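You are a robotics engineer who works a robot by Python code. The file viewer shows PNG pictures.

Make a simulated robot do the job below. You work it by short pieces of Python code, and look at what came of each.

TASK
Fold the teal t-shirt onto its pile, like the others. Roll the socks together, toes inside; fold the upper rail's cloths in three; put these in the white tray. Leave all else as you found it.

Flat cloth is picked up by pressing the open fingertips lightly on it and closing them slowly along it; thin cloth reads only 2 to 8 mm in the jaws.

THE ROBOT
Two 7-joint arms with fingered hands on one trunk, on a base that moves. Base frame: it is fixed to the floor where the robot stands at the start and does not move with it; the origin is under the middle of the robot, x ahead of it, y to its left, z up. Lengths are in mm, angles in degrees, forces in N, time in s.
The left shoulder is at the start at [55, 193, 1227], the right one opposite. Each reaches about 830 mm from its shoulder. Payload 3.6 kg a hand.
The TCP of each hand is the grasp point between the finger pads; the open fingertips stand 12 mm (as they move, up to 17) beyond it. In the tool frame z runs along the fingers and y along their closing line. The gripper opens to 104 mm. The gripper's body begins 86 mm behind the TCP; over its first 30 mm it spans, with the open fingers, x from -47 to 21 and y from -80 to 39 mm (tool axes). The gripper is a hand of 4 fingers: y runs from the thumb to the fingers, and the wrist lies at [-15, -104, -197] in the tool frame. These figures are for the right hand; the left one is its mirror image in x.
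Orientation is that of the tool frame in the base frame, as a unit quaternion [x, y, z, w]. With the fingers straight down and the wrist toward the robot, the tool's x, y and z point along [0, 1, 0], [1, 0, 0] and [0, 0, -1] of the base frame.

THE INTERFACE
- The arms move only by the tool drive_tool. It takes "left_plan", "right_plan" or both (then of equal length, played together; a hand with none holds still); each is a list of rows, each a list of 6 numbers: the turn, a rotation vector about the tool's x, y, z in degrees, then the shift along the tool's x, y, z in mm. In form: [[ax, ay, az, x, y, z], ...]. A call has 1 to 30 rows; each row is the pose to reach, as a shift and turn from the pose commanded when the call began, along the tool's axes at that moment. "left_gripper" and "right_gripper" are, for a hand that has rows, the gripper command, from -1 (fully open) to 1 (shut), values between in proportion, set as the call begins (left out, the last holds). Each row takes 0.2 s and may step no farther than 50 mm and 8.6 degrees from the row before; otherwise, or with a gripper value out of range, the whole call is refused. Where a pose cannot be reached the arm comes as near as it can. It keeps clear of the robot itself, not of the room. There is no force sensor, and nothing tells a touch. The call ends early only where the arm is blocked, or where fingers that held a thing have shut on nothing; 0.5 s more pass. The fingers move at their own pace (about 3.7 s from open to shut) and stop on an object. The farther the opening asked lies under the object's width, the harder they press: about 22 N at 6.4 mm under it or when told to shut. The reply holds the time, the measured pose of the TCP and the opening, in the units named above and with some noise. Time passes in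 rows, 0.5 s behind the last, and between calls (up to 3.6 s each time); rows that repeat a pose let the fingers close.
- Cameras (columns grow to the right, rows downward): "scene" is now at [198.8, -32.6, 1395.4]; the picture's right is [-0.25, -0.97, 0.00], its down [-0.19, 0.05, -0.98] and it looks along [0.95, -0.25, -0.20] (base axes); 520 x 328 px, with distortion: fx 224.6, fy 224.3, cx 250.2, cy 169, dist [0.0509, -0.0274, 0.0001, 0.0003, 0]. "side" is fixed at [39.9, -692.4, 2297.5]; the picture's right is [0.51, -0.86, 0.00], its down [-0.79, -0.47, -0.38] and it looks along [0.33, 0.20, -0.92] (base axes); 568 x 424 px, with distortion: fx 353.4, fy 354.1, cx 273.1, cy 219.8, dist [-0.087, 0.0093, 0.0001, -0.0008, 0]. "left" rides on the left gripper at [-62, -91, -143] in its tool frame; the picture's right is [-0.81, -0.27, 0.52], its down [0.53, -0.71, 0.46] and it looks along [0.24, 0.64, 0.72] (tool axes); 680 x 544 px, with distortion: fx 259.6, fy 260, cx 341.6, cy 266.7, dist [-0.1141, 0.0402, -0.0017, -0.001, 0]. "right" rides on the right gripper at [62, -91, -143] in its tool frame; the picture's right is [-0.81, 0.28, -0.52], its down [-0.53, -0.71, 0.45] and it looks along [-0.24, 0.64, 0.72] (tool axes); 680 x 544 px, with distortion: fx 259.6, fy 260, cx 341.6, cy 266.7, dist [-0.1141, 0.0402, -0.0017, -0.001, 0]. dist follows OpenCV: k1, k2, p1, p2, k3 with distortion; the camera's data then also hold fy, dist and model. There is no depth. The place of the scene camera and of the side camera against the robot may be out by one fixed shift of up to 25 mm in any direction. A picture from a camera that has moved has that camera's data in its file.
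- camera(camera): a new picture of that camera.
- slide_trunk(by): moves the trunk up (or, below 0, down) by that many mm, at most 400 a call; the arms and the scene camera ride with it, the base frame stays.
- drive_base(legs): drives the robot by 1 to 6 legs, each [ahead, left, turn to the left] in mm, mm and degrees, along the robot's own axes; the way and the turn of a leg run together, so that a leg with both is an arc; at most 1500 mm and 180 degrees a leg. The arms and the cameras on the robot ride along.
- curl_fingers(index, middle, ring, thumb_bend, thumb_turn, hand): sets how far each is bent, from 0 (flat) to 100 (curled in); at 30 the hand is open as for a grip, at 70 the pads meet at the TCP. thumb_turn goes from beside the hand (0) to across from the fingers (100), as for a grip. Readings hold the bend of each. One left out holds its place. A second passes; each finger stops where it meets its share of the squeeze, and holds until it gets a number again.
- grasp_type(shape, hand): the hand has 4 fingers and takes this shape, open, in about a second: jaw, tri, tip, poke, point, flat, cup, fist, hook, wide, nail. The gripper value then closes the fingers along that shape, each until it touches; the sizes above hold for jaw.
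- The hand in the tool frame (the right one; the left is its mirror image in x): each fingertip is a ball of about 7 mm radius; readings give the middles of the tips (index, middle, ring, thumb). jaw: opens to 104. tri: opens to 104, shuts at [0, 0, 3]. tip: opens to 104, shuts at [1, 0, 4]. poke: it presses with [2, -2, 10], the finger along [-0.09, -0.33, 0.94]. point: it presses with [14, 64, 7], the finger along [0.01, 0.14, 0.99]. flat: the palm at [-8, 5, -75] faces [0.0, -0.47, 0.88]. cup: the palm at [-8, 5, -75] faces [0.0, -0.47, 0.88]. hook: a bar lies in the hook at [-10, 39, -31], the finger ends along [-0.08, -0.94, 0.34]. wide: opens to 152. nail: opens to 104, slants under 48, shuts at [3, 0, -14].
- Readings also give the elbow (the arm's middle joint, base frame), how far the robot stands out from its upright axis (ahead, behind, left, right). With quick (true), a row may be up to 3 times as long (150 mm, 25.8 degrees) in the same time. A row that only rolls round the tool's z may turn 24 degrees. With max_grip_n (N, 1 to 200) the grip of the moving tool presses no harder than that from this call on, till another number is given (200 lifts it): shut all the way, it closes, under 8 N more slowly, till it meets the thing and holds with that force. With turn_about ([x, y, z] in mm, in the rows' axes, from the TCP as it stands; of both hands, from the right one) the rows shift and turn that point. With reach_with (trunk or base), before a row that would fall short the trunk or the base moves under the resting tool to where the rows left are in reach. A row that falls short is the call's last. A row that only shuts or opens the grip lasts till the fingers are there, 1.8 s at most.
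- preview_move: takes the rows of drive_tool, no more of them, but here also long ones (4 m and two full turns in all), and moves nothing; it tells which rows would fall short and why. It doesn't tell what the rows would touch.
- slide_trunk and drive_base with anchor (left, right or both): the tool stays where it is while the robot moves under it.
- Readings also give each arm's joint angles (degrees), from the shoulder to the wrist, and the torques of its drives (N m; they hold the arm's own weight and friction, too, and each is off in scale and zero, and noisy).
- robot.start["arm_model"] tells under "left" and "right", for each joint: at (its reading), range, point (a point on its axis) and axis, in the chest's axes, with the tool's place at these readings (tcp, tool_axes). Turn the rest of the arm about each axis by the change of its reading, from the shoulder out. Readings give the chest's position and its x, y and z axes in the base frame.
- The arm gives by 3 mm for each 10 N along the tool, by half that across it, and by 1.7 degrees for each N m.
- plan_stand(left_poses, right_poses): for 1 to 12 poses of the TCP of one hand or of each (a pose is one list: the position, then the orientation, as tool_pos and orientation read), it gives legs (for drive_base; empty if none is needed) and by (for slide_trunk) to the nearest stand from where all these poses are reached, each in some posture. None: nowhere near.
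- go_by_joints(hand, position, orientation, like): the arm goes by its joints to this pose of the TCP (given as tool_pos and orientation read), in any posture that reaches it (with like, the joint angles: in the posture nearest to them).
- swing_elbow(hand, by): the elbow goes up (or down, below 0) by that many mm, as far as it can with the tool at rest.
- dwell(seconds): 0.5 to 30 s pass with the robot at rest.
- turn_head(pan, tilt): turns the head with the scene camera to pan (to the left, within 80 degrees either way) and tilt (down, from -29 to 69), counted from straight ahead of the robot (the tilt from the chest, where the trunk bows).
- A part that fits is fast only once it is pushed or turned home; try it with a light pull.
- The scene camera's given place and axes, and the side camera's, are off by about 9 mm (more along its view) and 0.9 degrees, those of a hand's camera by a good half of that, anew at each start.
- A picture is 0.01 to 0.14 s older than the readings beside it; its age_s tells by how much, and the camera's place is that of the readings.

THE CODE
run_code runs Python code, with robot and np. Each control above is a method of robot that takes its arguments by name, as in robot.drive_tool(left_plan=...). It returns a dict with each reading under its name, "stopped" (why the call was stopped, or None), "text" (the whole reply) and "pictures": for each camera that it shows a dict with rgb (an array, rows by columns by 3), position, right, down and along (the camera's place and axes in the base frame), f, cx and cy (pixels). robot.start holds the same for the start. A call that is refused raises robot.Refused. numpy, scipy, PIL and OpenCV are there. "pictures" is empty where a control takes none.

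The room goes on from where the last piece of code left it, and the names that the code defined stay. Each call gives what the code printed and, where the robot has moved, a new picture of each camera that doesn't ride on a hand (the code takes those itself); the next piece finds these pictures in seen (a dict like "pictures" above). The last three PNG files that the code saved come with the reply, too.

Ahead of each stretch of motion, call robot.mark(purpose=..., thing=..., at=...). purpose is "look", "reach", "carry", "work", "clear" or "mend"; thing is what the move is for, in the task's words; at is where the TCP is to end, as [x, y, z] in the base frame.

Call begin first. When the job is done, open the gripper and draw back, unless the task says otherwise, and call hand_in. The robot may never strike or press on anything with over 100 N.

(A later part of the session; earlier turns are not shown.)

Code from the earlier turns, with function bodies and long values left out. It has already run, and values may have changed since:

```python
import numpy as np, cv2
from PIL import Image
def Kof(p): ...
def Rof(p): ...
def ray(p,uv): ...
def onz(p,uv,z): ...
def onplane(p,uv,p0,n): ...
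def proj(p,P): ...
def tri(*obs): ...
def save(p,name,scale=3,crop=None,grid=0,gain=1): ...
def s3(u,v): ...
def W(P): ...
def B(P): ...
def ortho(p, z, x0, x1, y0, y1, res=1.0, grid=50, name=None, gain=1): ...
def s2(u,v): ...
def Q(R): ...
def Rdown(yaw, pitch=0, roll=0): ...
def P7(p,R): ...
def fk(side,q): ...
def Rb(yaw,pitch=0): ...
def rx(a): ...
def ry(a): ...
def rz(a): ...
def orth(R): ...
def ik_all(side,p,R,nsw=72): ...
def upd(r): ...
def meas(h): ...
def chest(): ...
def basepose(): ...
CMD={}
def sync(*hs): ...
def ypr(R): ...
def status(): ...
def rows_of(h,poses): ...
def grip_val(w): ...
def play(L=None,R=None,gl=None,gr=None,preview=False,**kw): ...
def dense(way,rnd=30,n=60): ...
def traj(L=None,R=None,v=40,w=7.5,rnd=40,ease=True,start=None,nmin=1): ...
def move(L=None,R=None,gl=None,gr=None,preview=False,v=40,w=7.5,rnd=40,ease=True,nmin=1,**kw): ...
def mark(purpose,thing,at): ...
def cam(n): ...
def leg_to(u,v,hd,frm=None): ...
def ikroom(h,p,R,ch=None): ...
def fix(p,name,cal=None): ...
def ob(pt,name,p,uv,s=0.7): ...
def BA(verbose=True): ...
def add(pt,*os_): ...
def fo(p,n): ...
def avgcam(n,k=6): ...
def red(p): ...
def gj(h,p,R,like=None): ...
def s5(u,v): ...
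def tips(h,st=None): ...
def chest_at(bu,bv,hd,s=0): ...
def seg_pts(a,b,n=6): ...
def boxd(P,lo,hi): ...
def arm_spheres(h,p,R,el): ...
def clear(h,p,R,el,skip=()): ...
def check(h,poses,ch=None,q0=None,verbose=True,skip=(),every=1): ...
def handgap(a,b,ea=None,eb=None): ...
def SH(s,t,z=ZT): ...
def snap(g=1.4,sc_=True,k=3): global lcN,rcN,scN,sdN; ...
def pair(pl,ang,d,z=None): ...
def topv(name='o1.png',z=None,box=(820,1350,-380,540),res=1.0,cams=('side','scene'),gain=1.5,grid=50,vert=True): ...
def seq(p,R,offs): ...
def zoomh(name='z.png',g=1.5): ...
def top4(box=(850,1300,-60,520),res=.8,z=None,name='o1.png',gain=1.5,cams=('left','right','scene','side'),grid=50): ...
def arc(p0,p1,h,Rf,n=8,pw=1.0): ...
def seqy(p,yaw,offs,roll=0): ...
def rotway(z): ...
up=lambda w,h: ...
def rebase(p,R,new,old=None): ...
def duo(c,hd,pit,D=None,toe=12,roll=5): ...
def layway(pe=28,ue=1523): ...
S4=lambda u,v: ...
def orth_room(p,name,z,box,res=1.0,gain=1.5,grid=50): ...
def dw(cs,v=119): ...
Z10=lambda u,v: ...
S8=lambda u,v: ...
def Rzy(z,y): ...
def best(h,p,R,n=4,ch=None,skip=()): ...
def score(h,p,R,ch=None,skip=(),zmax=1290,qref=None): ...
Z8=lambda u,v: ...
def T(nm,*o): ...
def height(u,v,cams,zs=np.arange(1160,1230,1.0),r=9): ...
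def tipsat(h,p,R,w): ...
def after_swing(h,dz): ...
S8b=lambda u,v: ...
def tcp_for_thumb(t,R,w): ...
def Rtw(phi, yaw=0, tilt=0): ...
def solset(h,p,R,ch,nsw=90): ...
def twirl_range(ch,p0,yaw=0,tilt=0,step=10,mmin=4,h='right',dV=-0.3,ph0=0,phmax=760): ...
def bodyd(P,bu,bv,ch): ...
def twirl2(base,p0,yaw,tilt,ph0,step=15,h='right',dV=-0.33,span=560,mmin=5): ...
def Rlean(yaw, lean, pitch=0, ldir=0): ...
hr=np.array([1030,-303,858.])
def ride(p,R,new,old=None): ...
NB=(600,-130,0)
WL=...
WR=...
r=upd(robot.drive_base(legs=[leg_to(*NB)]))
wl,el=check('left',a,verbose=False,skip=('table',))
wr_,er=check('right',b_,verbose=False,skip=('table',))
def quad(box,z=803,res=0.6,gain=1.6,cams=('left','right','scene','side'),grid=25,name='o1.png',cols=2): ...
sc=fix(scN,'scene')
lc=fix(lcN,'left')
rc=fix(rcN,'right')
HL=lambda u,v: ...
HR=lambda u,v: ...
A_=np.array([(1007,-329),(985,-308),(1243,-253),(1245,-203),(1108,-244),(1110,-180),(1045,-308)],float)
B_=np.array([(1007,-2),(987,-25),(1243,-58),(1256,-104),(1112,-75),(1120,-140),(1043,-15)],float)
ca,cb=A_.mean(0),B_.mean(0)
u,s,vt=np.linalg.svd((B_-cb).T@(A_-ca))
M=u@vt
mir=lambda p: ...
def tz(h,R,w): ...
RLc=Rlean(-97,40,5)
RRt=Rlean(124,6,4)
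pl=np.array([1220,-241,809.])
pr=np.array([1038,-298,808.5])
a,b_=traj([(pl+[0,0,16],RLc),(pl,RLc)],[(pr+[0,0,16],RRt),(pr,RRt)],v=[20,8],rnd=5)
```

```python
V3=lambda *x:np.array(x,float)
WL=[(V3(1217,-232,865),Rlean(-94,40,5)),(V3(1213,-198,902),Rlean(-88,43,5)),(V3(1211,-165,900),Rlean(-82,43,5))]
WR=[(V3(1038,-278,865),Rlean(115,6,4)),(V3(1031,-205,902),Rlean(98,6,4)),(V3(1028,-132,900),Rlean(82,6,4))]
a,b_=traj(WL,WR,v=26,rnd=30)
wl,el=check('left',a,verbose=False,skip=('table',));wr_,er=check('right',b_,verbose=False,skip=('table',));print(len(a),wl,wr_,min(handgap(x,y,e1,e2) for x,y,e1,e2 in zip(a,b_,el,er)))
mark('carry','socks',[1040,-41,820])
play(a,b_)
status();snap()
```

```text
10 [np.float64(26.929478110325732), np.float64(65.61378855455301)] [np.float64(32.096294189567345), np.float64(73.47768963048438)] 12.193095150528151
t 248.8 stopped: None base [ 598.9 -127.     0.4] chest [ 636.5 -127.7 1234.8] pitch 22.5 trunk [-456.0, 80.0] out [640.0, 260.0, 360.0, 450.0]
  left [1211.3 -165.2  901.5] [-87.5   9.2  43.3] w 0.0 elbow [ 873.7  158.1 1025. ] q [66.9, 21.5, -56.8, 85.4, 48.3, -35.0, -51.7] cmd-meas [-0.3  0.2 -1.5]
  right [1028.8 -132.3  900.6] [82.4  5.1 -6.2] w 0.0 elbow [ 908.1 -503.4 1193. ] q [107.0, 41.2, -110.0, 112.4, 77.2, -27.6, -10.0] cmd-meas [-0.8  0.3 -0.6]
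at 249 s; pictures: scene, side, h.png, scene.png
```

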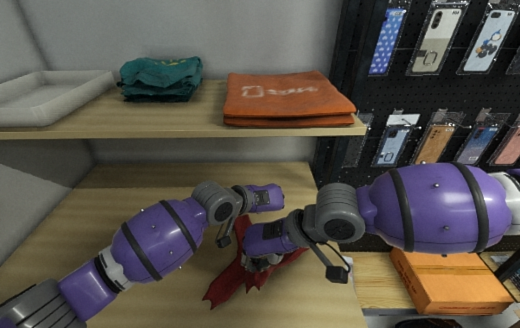

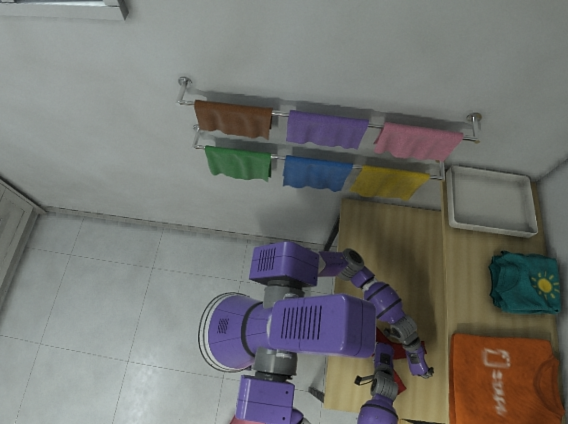

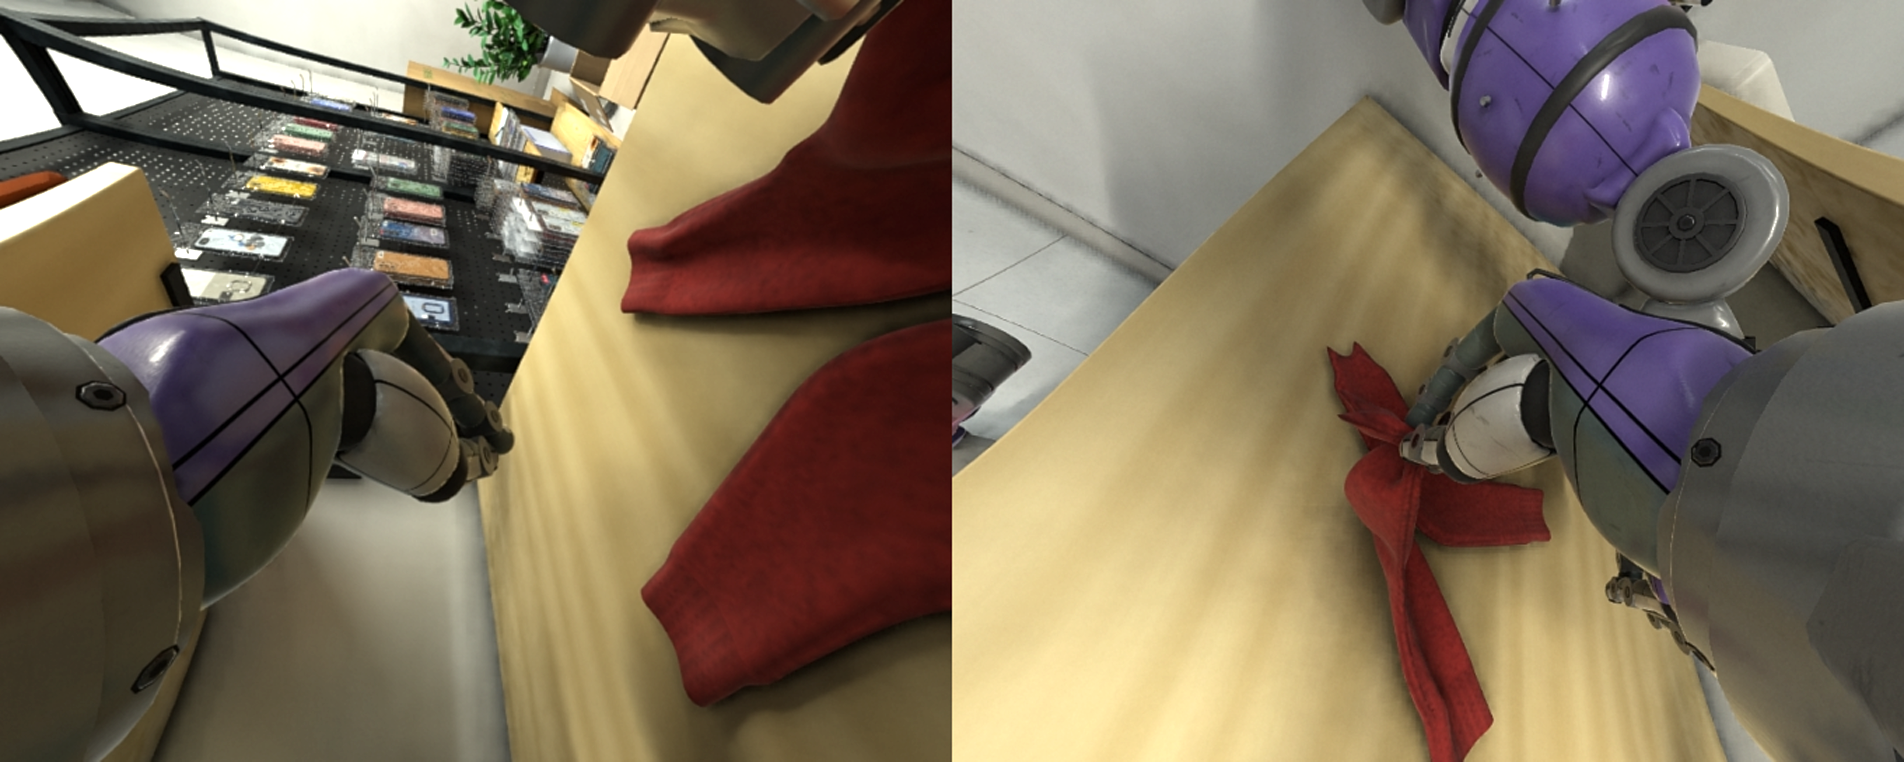

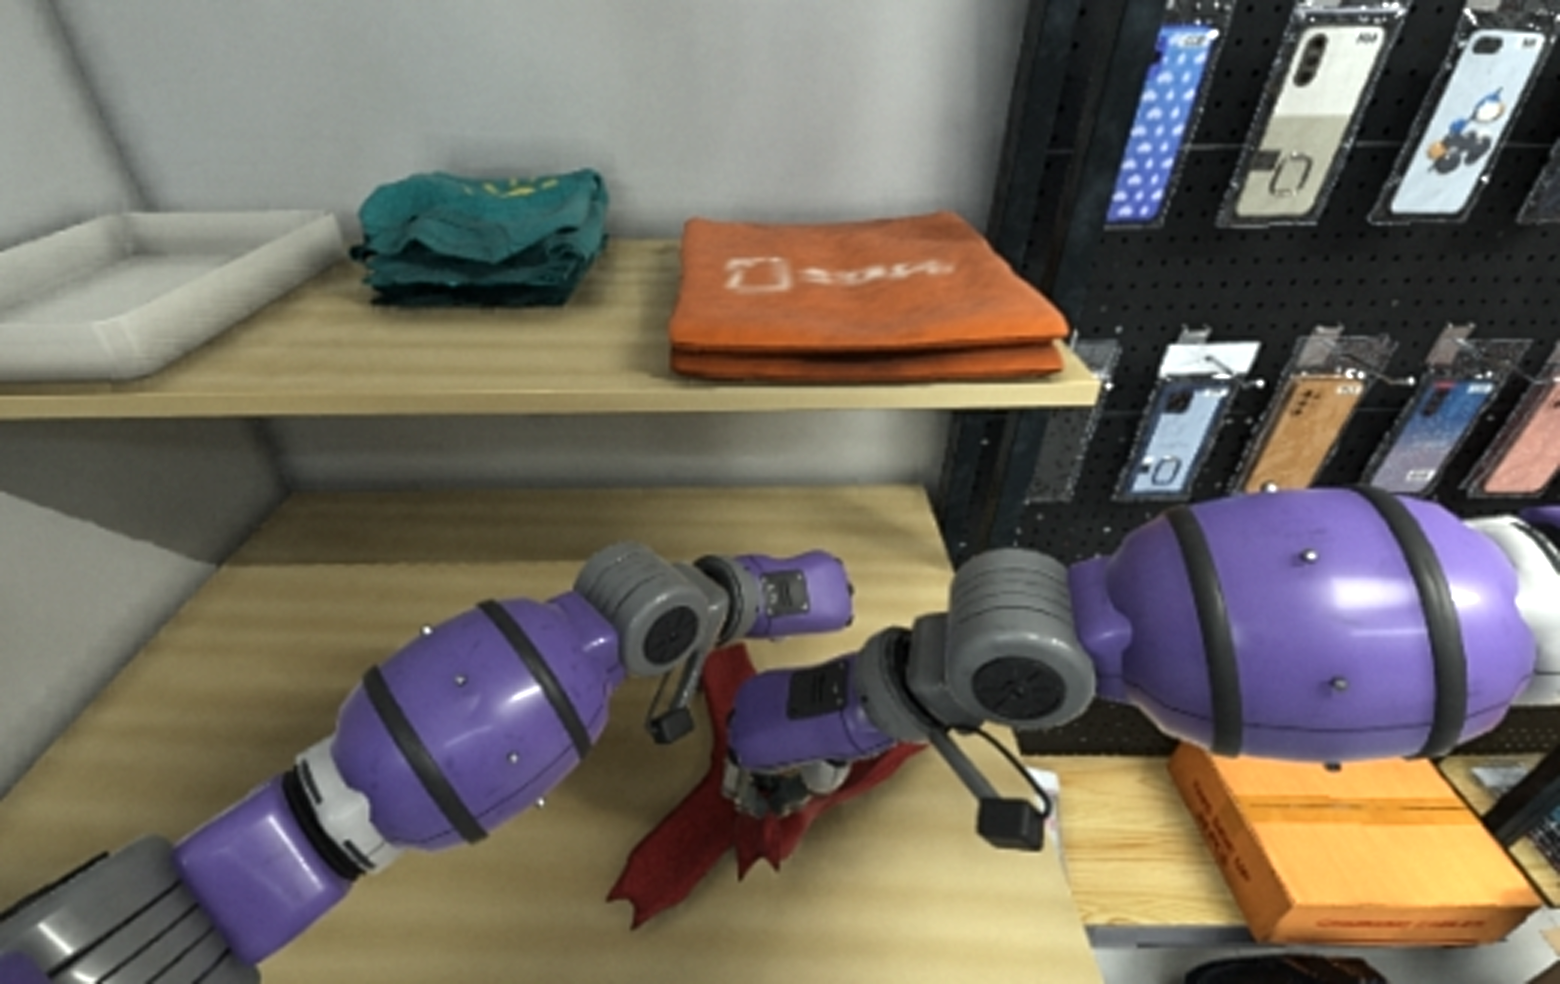

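```python
sc=fix(scN,'scene');sd=fix(sdN,'side');lc=fix(lcN,'left');rc=fix(rcN,'right')
T('cuff a',(lc,HL(630,240)),(rc,HR(1550,540)))
T('cuff b',(lc,HL(623,310)),(rc,HR(1540,490)))
T('Lcuff a',(lc,HL(642,594)),(rc,HR(1493,720)))
print([W(onz(lc,HL(*x),802)).round() for x in[(642,594),(700,705),(630,240),(623,310),(830,370)]])
quad((960,1280,-360,20),res=0.5,grid=50)
print(tips('left'),tips('right'))
```

```text
cuff a [1107.  -155.5  899.1] [9.6 9.6]
cuff b [1107.3 -129.8  903.4] [2. 2.]
Lcuff a [1173.1 -168.   841.3] [79.3 79.3]
[array([1264., -102.,  802.]), array([1250.,  -55.,  802.]), array([1149., -280.,  802.]), array([1183., -249.,  802.]), array([1122., -139.,  802.])]
[[  311.9 -1178.6   894.8]
 [  317.2 -1192.6   907.7]
 [  324.2 -1199.3   919.1]
 [  319.5 -1182.8   902.4]] [[  285.   -991.4   897.5]
 [  276.4 -1011.3   897.9]
 [  283.8 -1027.1   902.5]
 [  273.2  -998.5   897.1]]
at 249 s; pictures: o1.png
```

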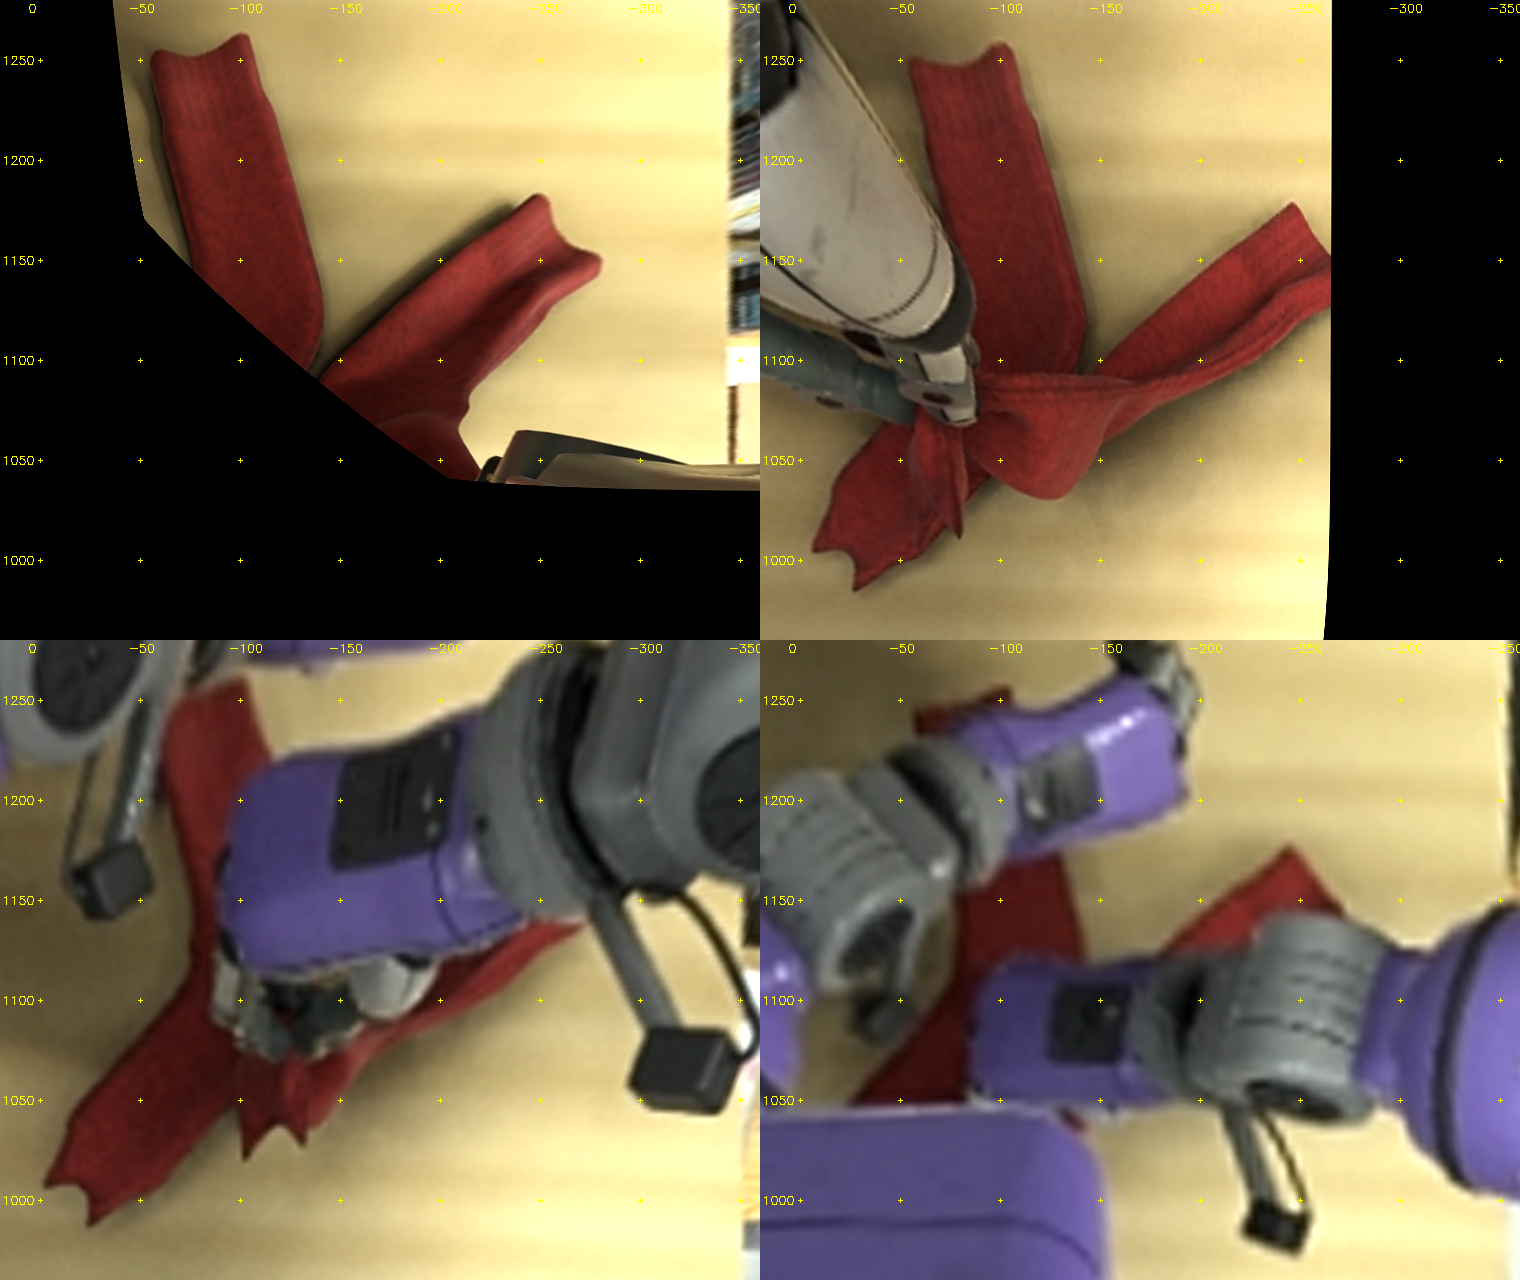

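```python
WL=[(V3(1180,-195,895),Rlean(-95,32,3)),(V3(1125,-235,862),Rlean(-108,12,2))]
WR=[(V3(975,-185,892),Rlean(88,6,4)),(V3(925,-225,862),Rlean(92,6,4))]
a,b_=traj(WL,WR,v=28,rnd=30)
wl,el=check('left',a,verbose=False,skip=('table',));wr_,er=check('right',b_,verbose=False,skip=('table',));g=[round(handgap(x,y,e1,e2)) for x,y,e1,e2 in zip(a,b_,el,er)];print(len(a),wl,wr_,g)
if min(g)>8 and wl[1]>15:
    mark('mend','socks',WL[-1][0])
    play(a,b_,gl=grip_val(34))
    status();snap()
    quad((880,1280,-360,20),res=0.55,grid=50)
```

```text
7 [np.float64(25.231569053157813), np.float64(26.925569974834104)] [np.float64(16.045839997484507), np.float64(139.01326944351018)] [21, 39, 59, 78, 95, 113, 122]
t 250.8 stopped: None base [ 598.9 -127.     0.4] chest [ 636.1 -127.5 1236.3] pitch 22.3 trunk [-456.0, 80.0] out [580.0, 260.0, 270.0, 520.0]
  left [1125.3 -236.3  862.5] [-108.1   -1.7   11.6] w 35.3 elbow [ 923.9   65.6 1070. ] q [79.6, 4.6, -64.1, 61.6, 78.4, -66.2, -69.4] cmd-meas [-0.3  1.3 -0.5]
  right [ 924.8 -224.8  862.7] [92.4  3.9 -5.9] w 0.0 elbow [ 827.6 -579.2 1190. ] q [104.1, 60.8, -119.4, 126.8, 81.1, -24.6, -34.4] cmd-meas [ 0.2 -0.2 -0.7]
at 251 s; pictures: scene, side, h.png, scene.png, o1.png
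```

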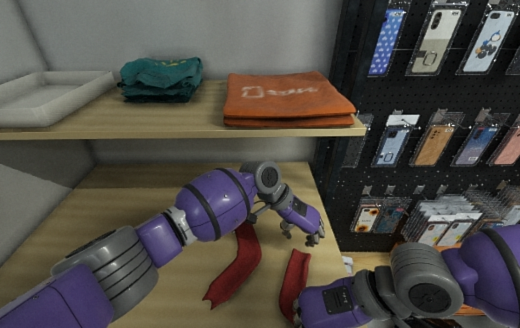

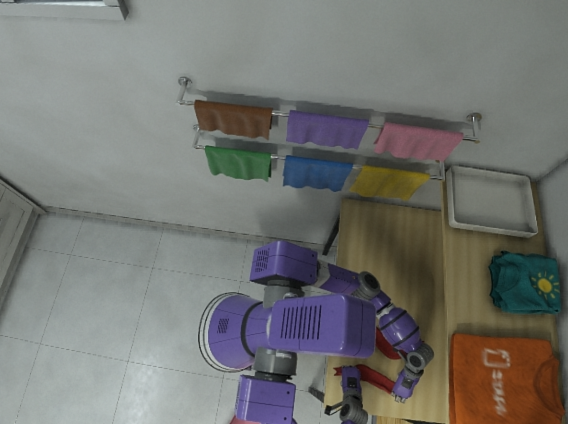

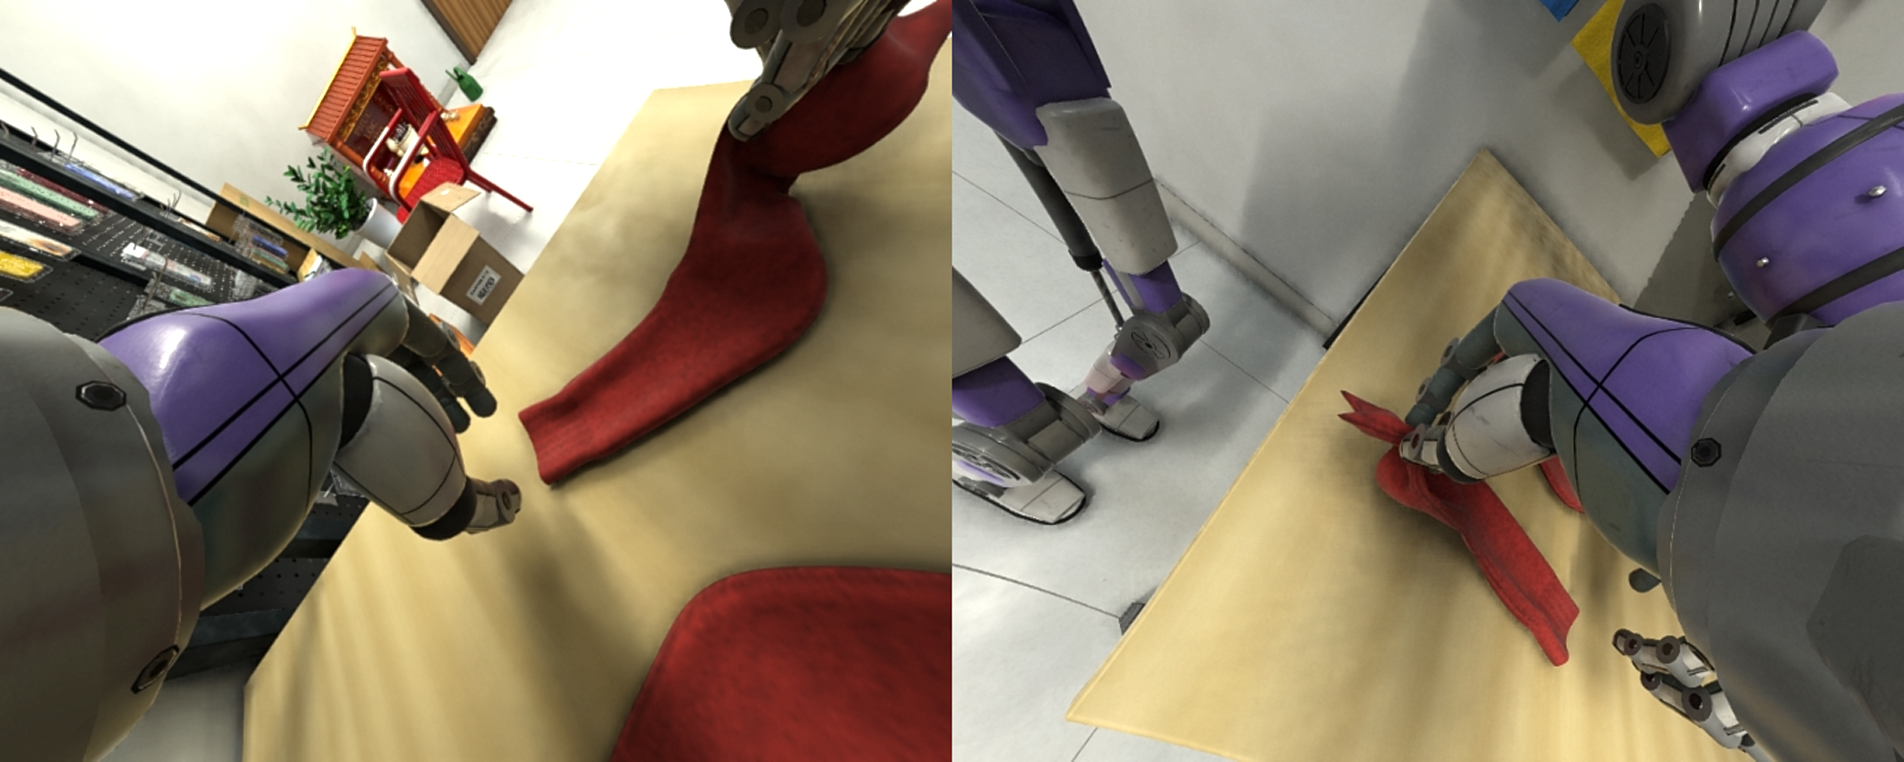

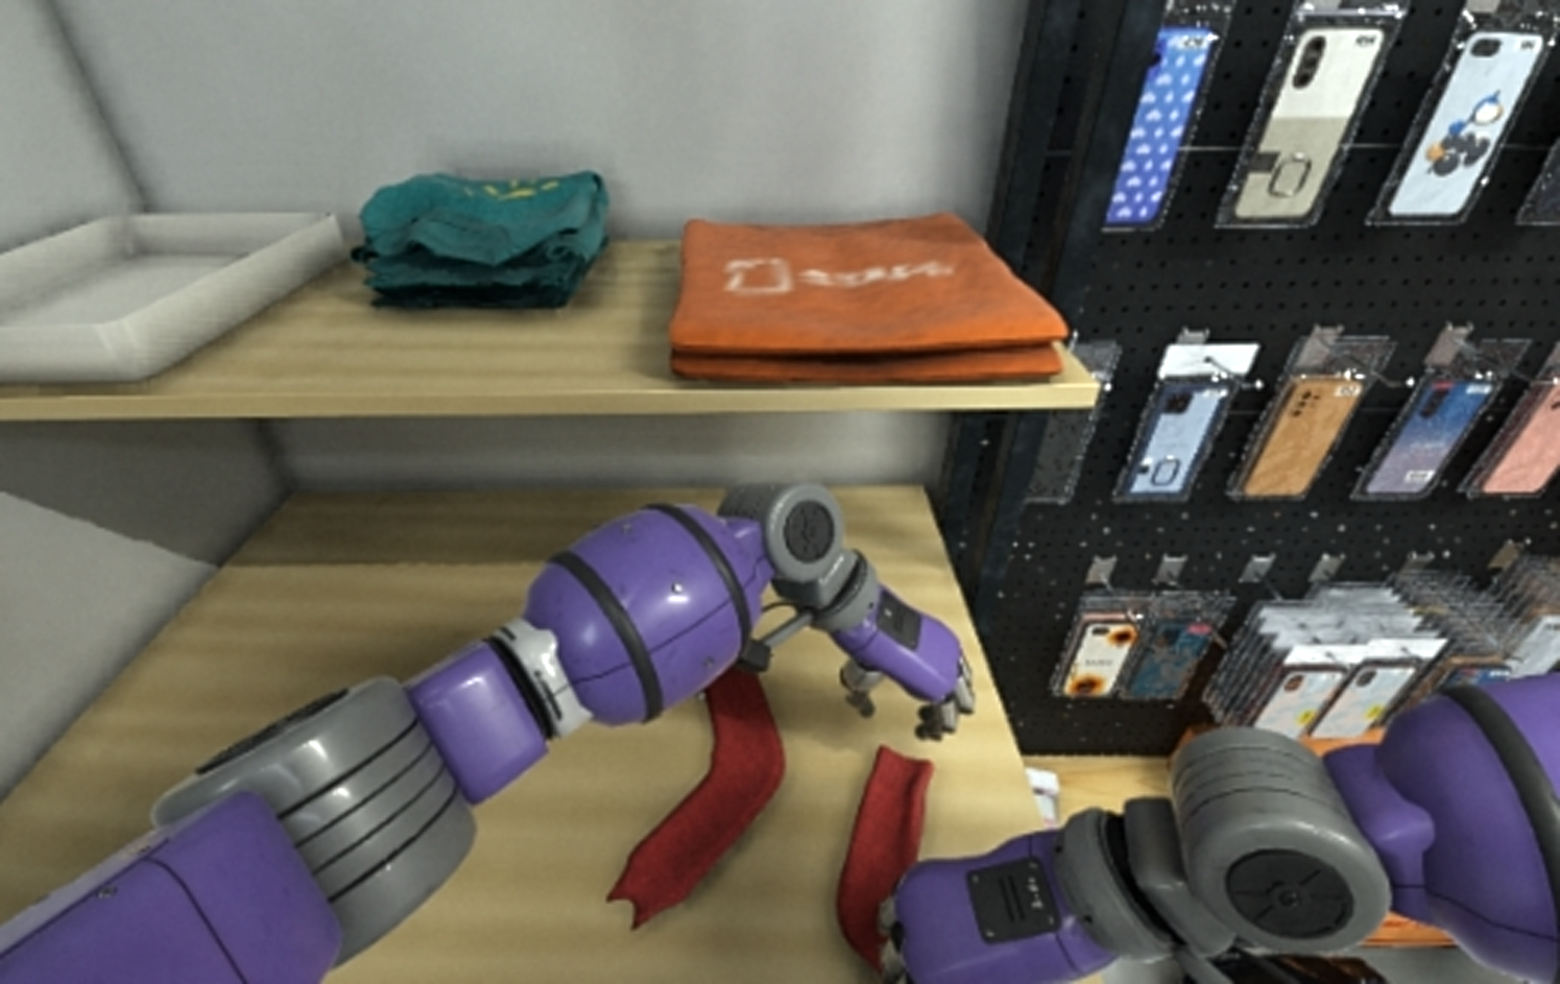

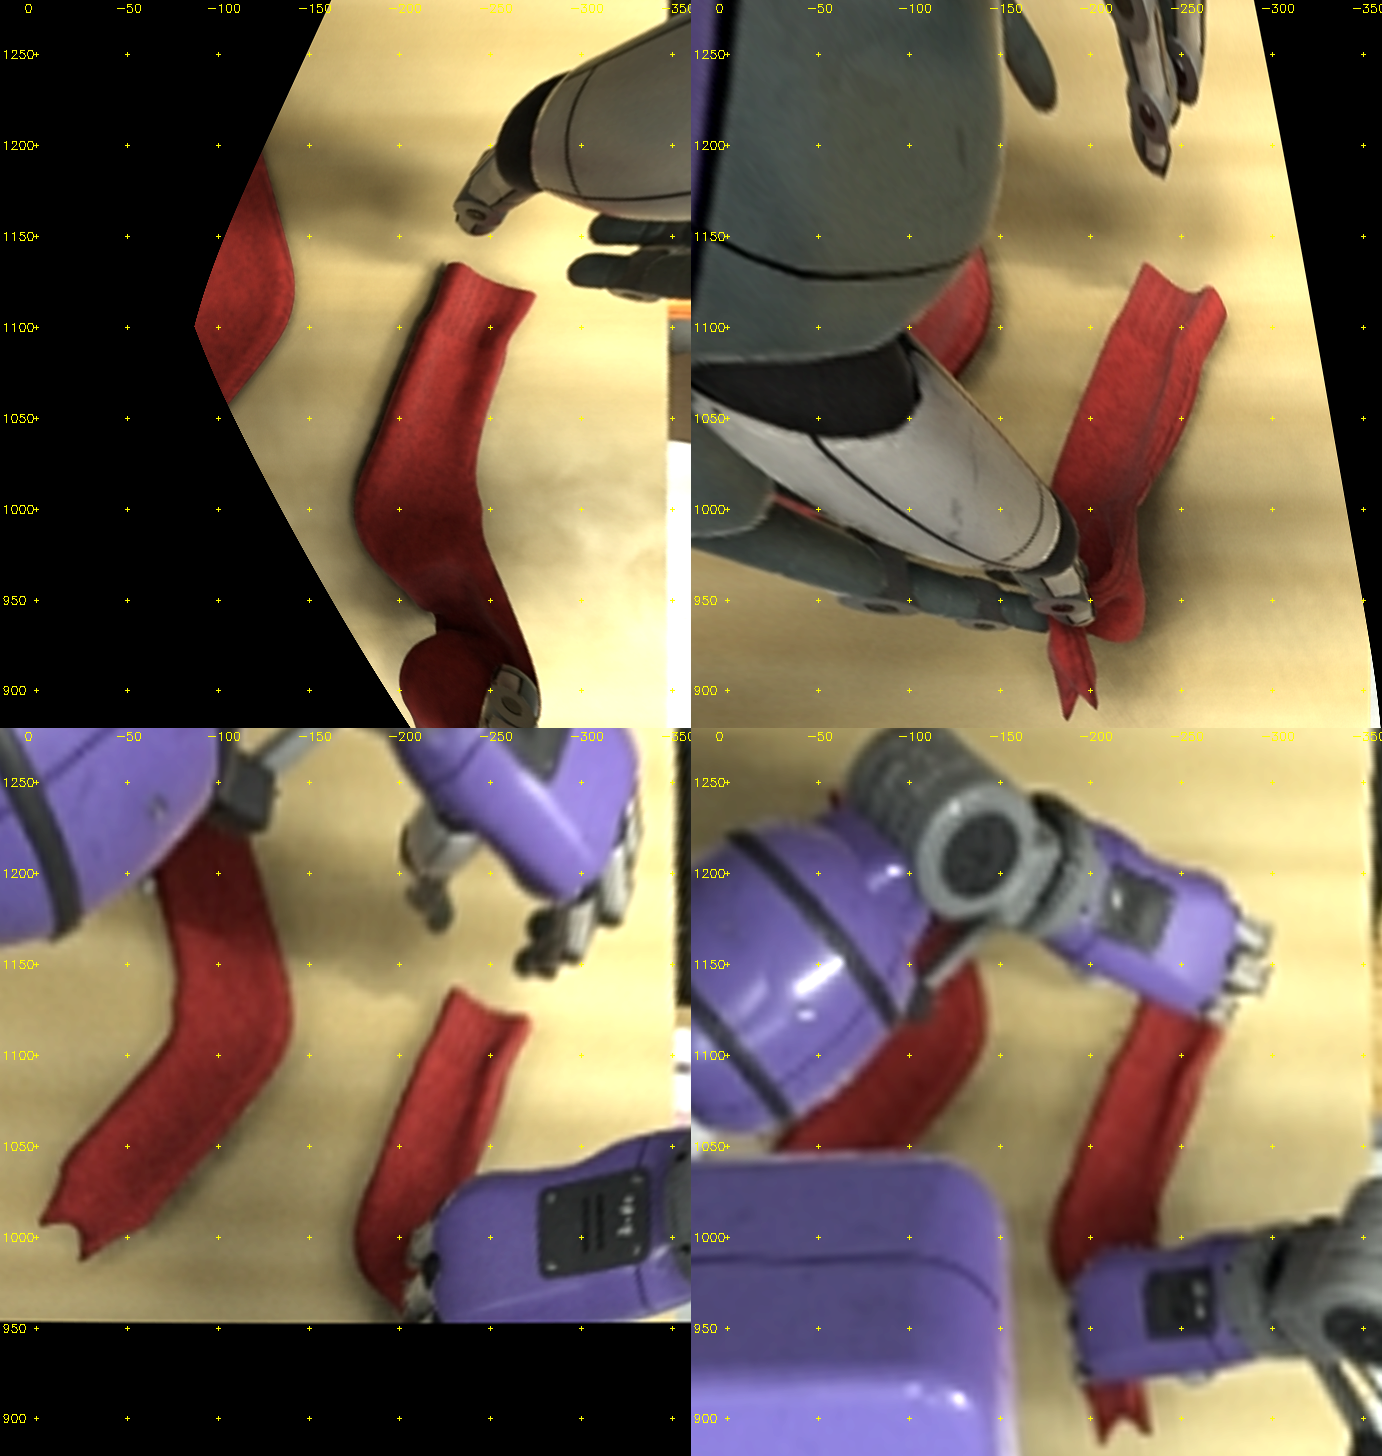

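```python
RLc=Rlean(-110,5,1.5);print(tz('left',RLc,28))
pl=V3(1096,-251,808.5)
a,_=traj([(pl+[4,2,18],RLc),(pl,RLc)],None,v=[20,8],rnd=5)
play(a,gl=grip_val(28))
play([(pl,RLc)]*6,gl=1)
print(meas('left')[0])
WL=[(V3(1110,-240,860),Rlean(-104,12,2)),(V3(1135,-215,900),Rlean(-96,26,3))]
WR=[(V3(935,-215,880),Rlean(92,6,4)),(V3(955,-190,902),Rlean(88,6,4))]
a,b_=traj(WL,WR,v=24,rnd=30)
wl,el=check('left',a,verbose=False,skip=('table',));wr_,er=check('right',b_,verbose=False,skip=('table',));g=[round(handgap(x,y,e1,e2)) for x,y,e1,e2 in zip(a,b_,el,er)];print(len(a),wl,wr_,g)
mark('carry','socks',[1040,-41,820])
play(a,b_)
status();snap()
```

```text
[-11.8 -10.   -5.1 -10.1]
[1096.2 -253.   812.3]
6 [np.float64(23.165793716279126), np.float64(45.72608524793068)] [np.float64(17.032336777927526), np.float64(191.30673839394393)] [92, 86, 80, 68, 55, 49]
t 257.1 stopped: None base [ 598.9 -127.     0.4] chest [ 636.5 -127.6 1235.4] pitch 22.4 trunk [-456.0, 80.0] out [570.0, 260.0, 330.0, 500.0]
  left [1135.3 -215.9  900.8] [-96.7   0.3  25.7] w 0.0 elbow [ 908.2  131.7 1058. ] q [76.4, 16.8, -65.3, 86.7, 61.3, -54.9, -47.9] cmd-meas [-0.3  0.9 -0.8]
  right [ 955.4 -190.3  902.7] [88.5  4.3 -5.9] w 0.0 elbow [ 853.7 -560.9 1200. ] q [107.6, 55.7, -113.6, 126.9, 78.3, -28.7, -20.1] cmd-meas [-0.4  0.3 -0.7]
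at 258 s; pictures: scene, side, h.png, scene.png
```

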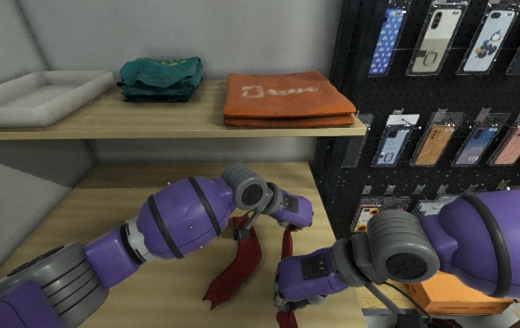

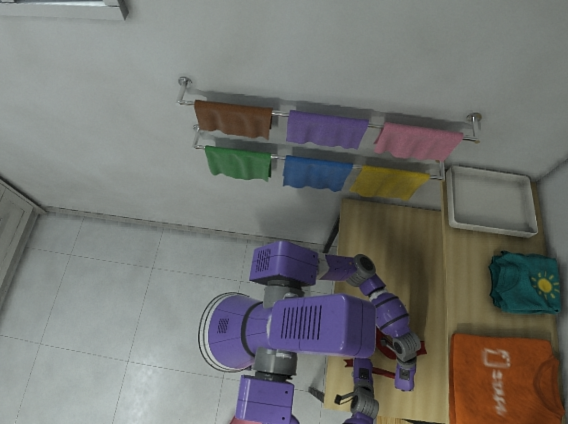

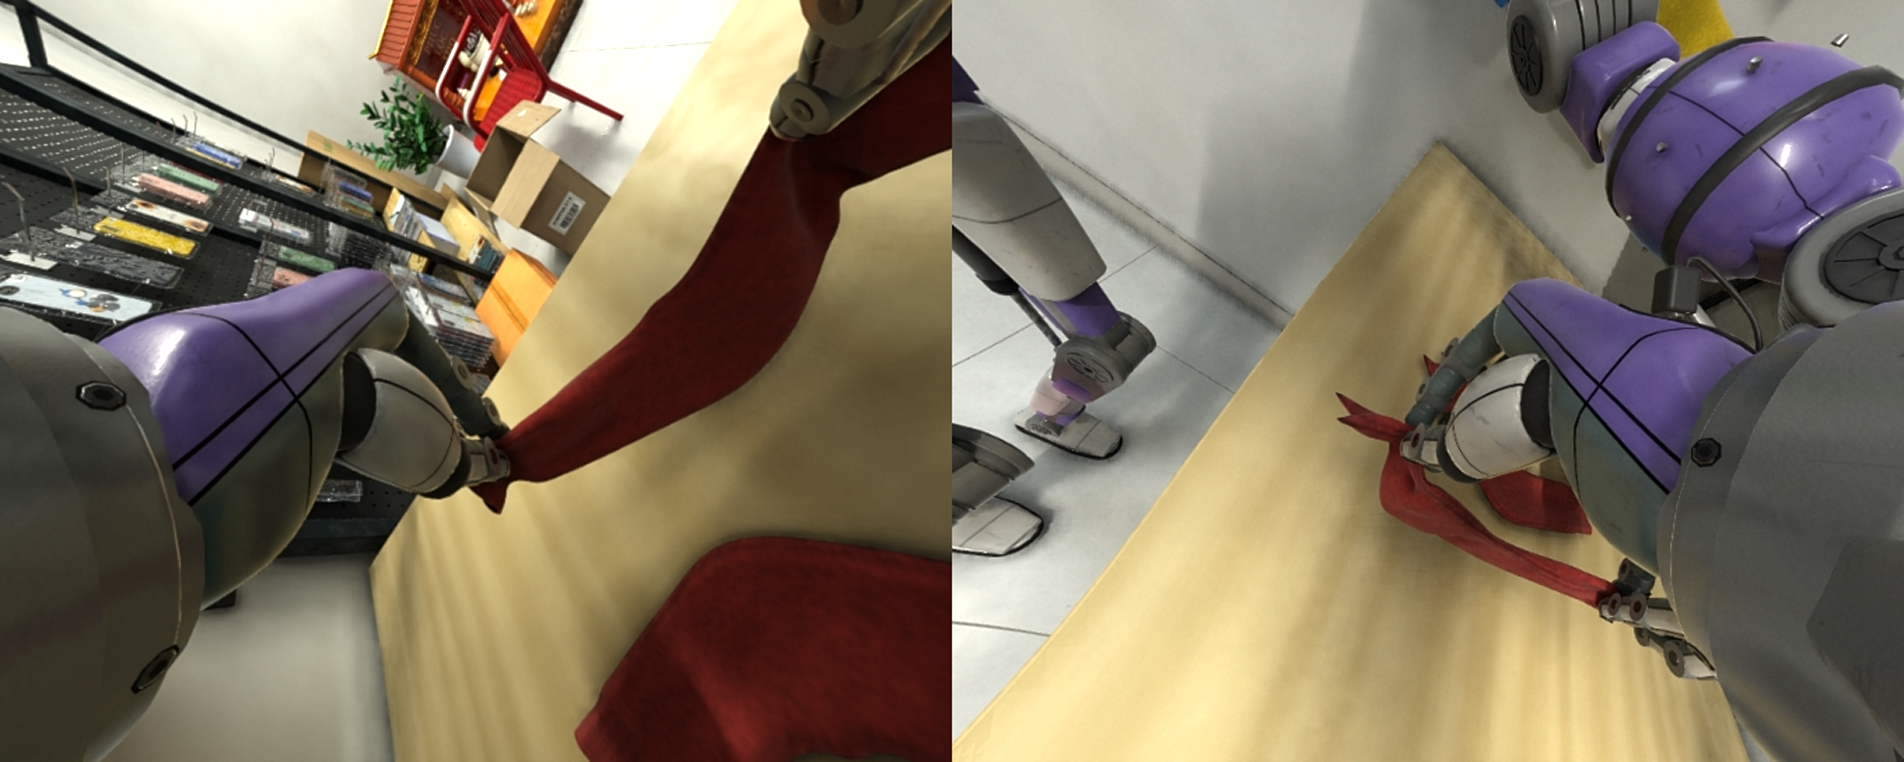

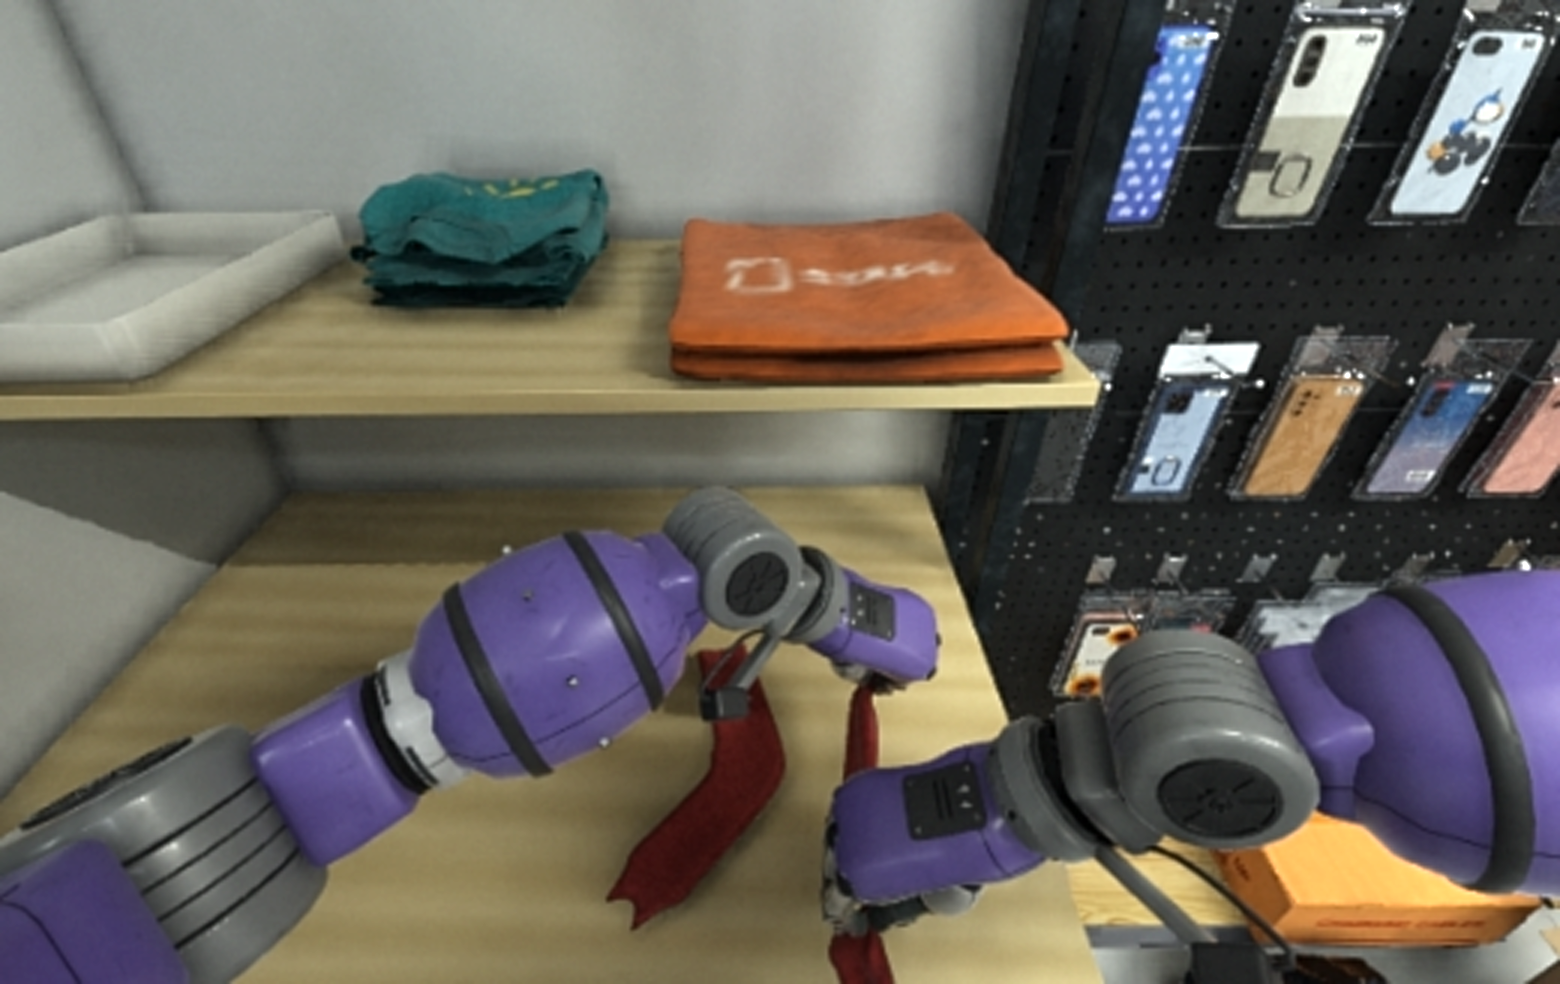

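```python
lc=fix(lcN,'left');pa,pb=CMD['left'][0],CMD['right'][0];n=np.cross(pa-pb,[0,0,1])
for uv in[(750,378),(790,335),(668,292),(500,512)]: print(W(onplane(lc,HL(*uv),B(pa),B(n))).round())
WL=[(V3(1185,-185,900),Rlean(-86,38,4)),(V3(1213,-160,885),Rlean(-81,40,4)),(V3(1219,-125,866),Rlean(-80,38,4)),(V3(1225,-95,840),Rlean(-79,36,4)),(V3(1229,-80,823),Rlean(-78,35,4))]
WR=[(V3(1000,-155,902),Rlean(83,6,4)),(V3(1026,-125,888),Rlean(79,6,4)),(V3(1032,-88,868),Rlean(73,6,4)),(V3(1037,-57,840),Rlean(67,6,4)),(V3(1040,-41,821),Rlean(62,6,4))]
a,b_=traj(WL,WR,v=[24,20,16,14,12],rnd=20)
wl,el=check('left',a,verbose=False,skip=('table',));wr_,er=check('right',b_,verbose=False,skip=('table',));g=[round(handgap(x,y,e1,e2)) for x,y,e1,e2 in zip(a,b_,el,er)];print(len(a),wl,wr_,g)
```

```text
[1053. -204.  761.]
[1023. -199.  775.]
[1038. -201.  880.]
[1211. -226.  835.]
14 [np.float64(41.22226481324344), np.float64(67.68311957729779)] [np.float64(18.401451697921175), np.float64(145.09438208433195)] [43, 30, 20, 15, 11, 9, 8, 7, 7, 7, 6, 6, 6, 6]
at 258 s; pictures: none, as the robot has not moved
```

```python
WL=[(V3(1185,-185,900),Rlean(-90,33,4)),(V3(1213,-160,885),Rlean(-87,31,4)),(V3(1219,-125,866),Rlean(-86,25,4)),(V3(1225,-95,840),Rlean(-85,19,4)),(V3(1229,-80,823),Rlean(-84,16,4))]
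WR=[(V3(1000,-155,902),Rlean(83,8,4)),(V3(1026,-125,888),Rlean(79,8,5)),(V3(1032,-88,868),Rlean(73,8,5)),(V3(1037,-57,840),Rlean(67,8,5)),(V3(1040,-41,821),Rlean(62,8,5))]
a,b_=traj(WL,WR,v=[24,20,16,14,12],rnd=20)
wl,el=check('left',a,verbose=False,skip=('table',));wr_,er=check('right',b_,verbose=False,skip=('table',));g=[round(handgap(x,y,e1,e2)) for x,y,e1,e2 in zip(a,b_,el,er)];print(len(a),wl,wr_,g)
if min(g)>12 and wl[1]>15:
    play(a,b_)
    status();snap();quad((940,1300,-260,60),res=0.5,grid=50,z=806)
```

```text
14 [np.float64(40.78351351682423), np.float64(36.479375521591066)] [np.float64(18.149152044431162), np.float64(152.3532733246597)] [46, 39, 32, 30, 28, 29, 31, 34, 37, 40, 44, 46, 49, 50]
t 261.0 stopped: None base [ 598.9 -127.     0.4] chest [ 636.5 -127.6 1235. ] pitch 22.5 trunk [-456.0, 80.0] out [670.0, 260.0, 330.0, 360.0]
  left [1229.3  -80.7  823.3] [-85.3   5.5  16. ] w 0.0 elbow [ 911.   130.6 1061. ] q [76.4, 16.2, -54.6, 48.6, 86.9, -53.5, -81.3] cmd-meas [-0.3  0.7 -0.3]
  right [1040.6  -41.   821.7] [62.6  8.7 -7.4] w 0.0 elbow [ 901.6 -428.1 1066. ] q [79.4, 25.9, -93.3, 102.6, 27.3, -40.9, 31.9] cmd-meas [-0.6  0.  -0.7]
at 261 s; pictures: scene, side, h.png, scene.png, o1.png
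```

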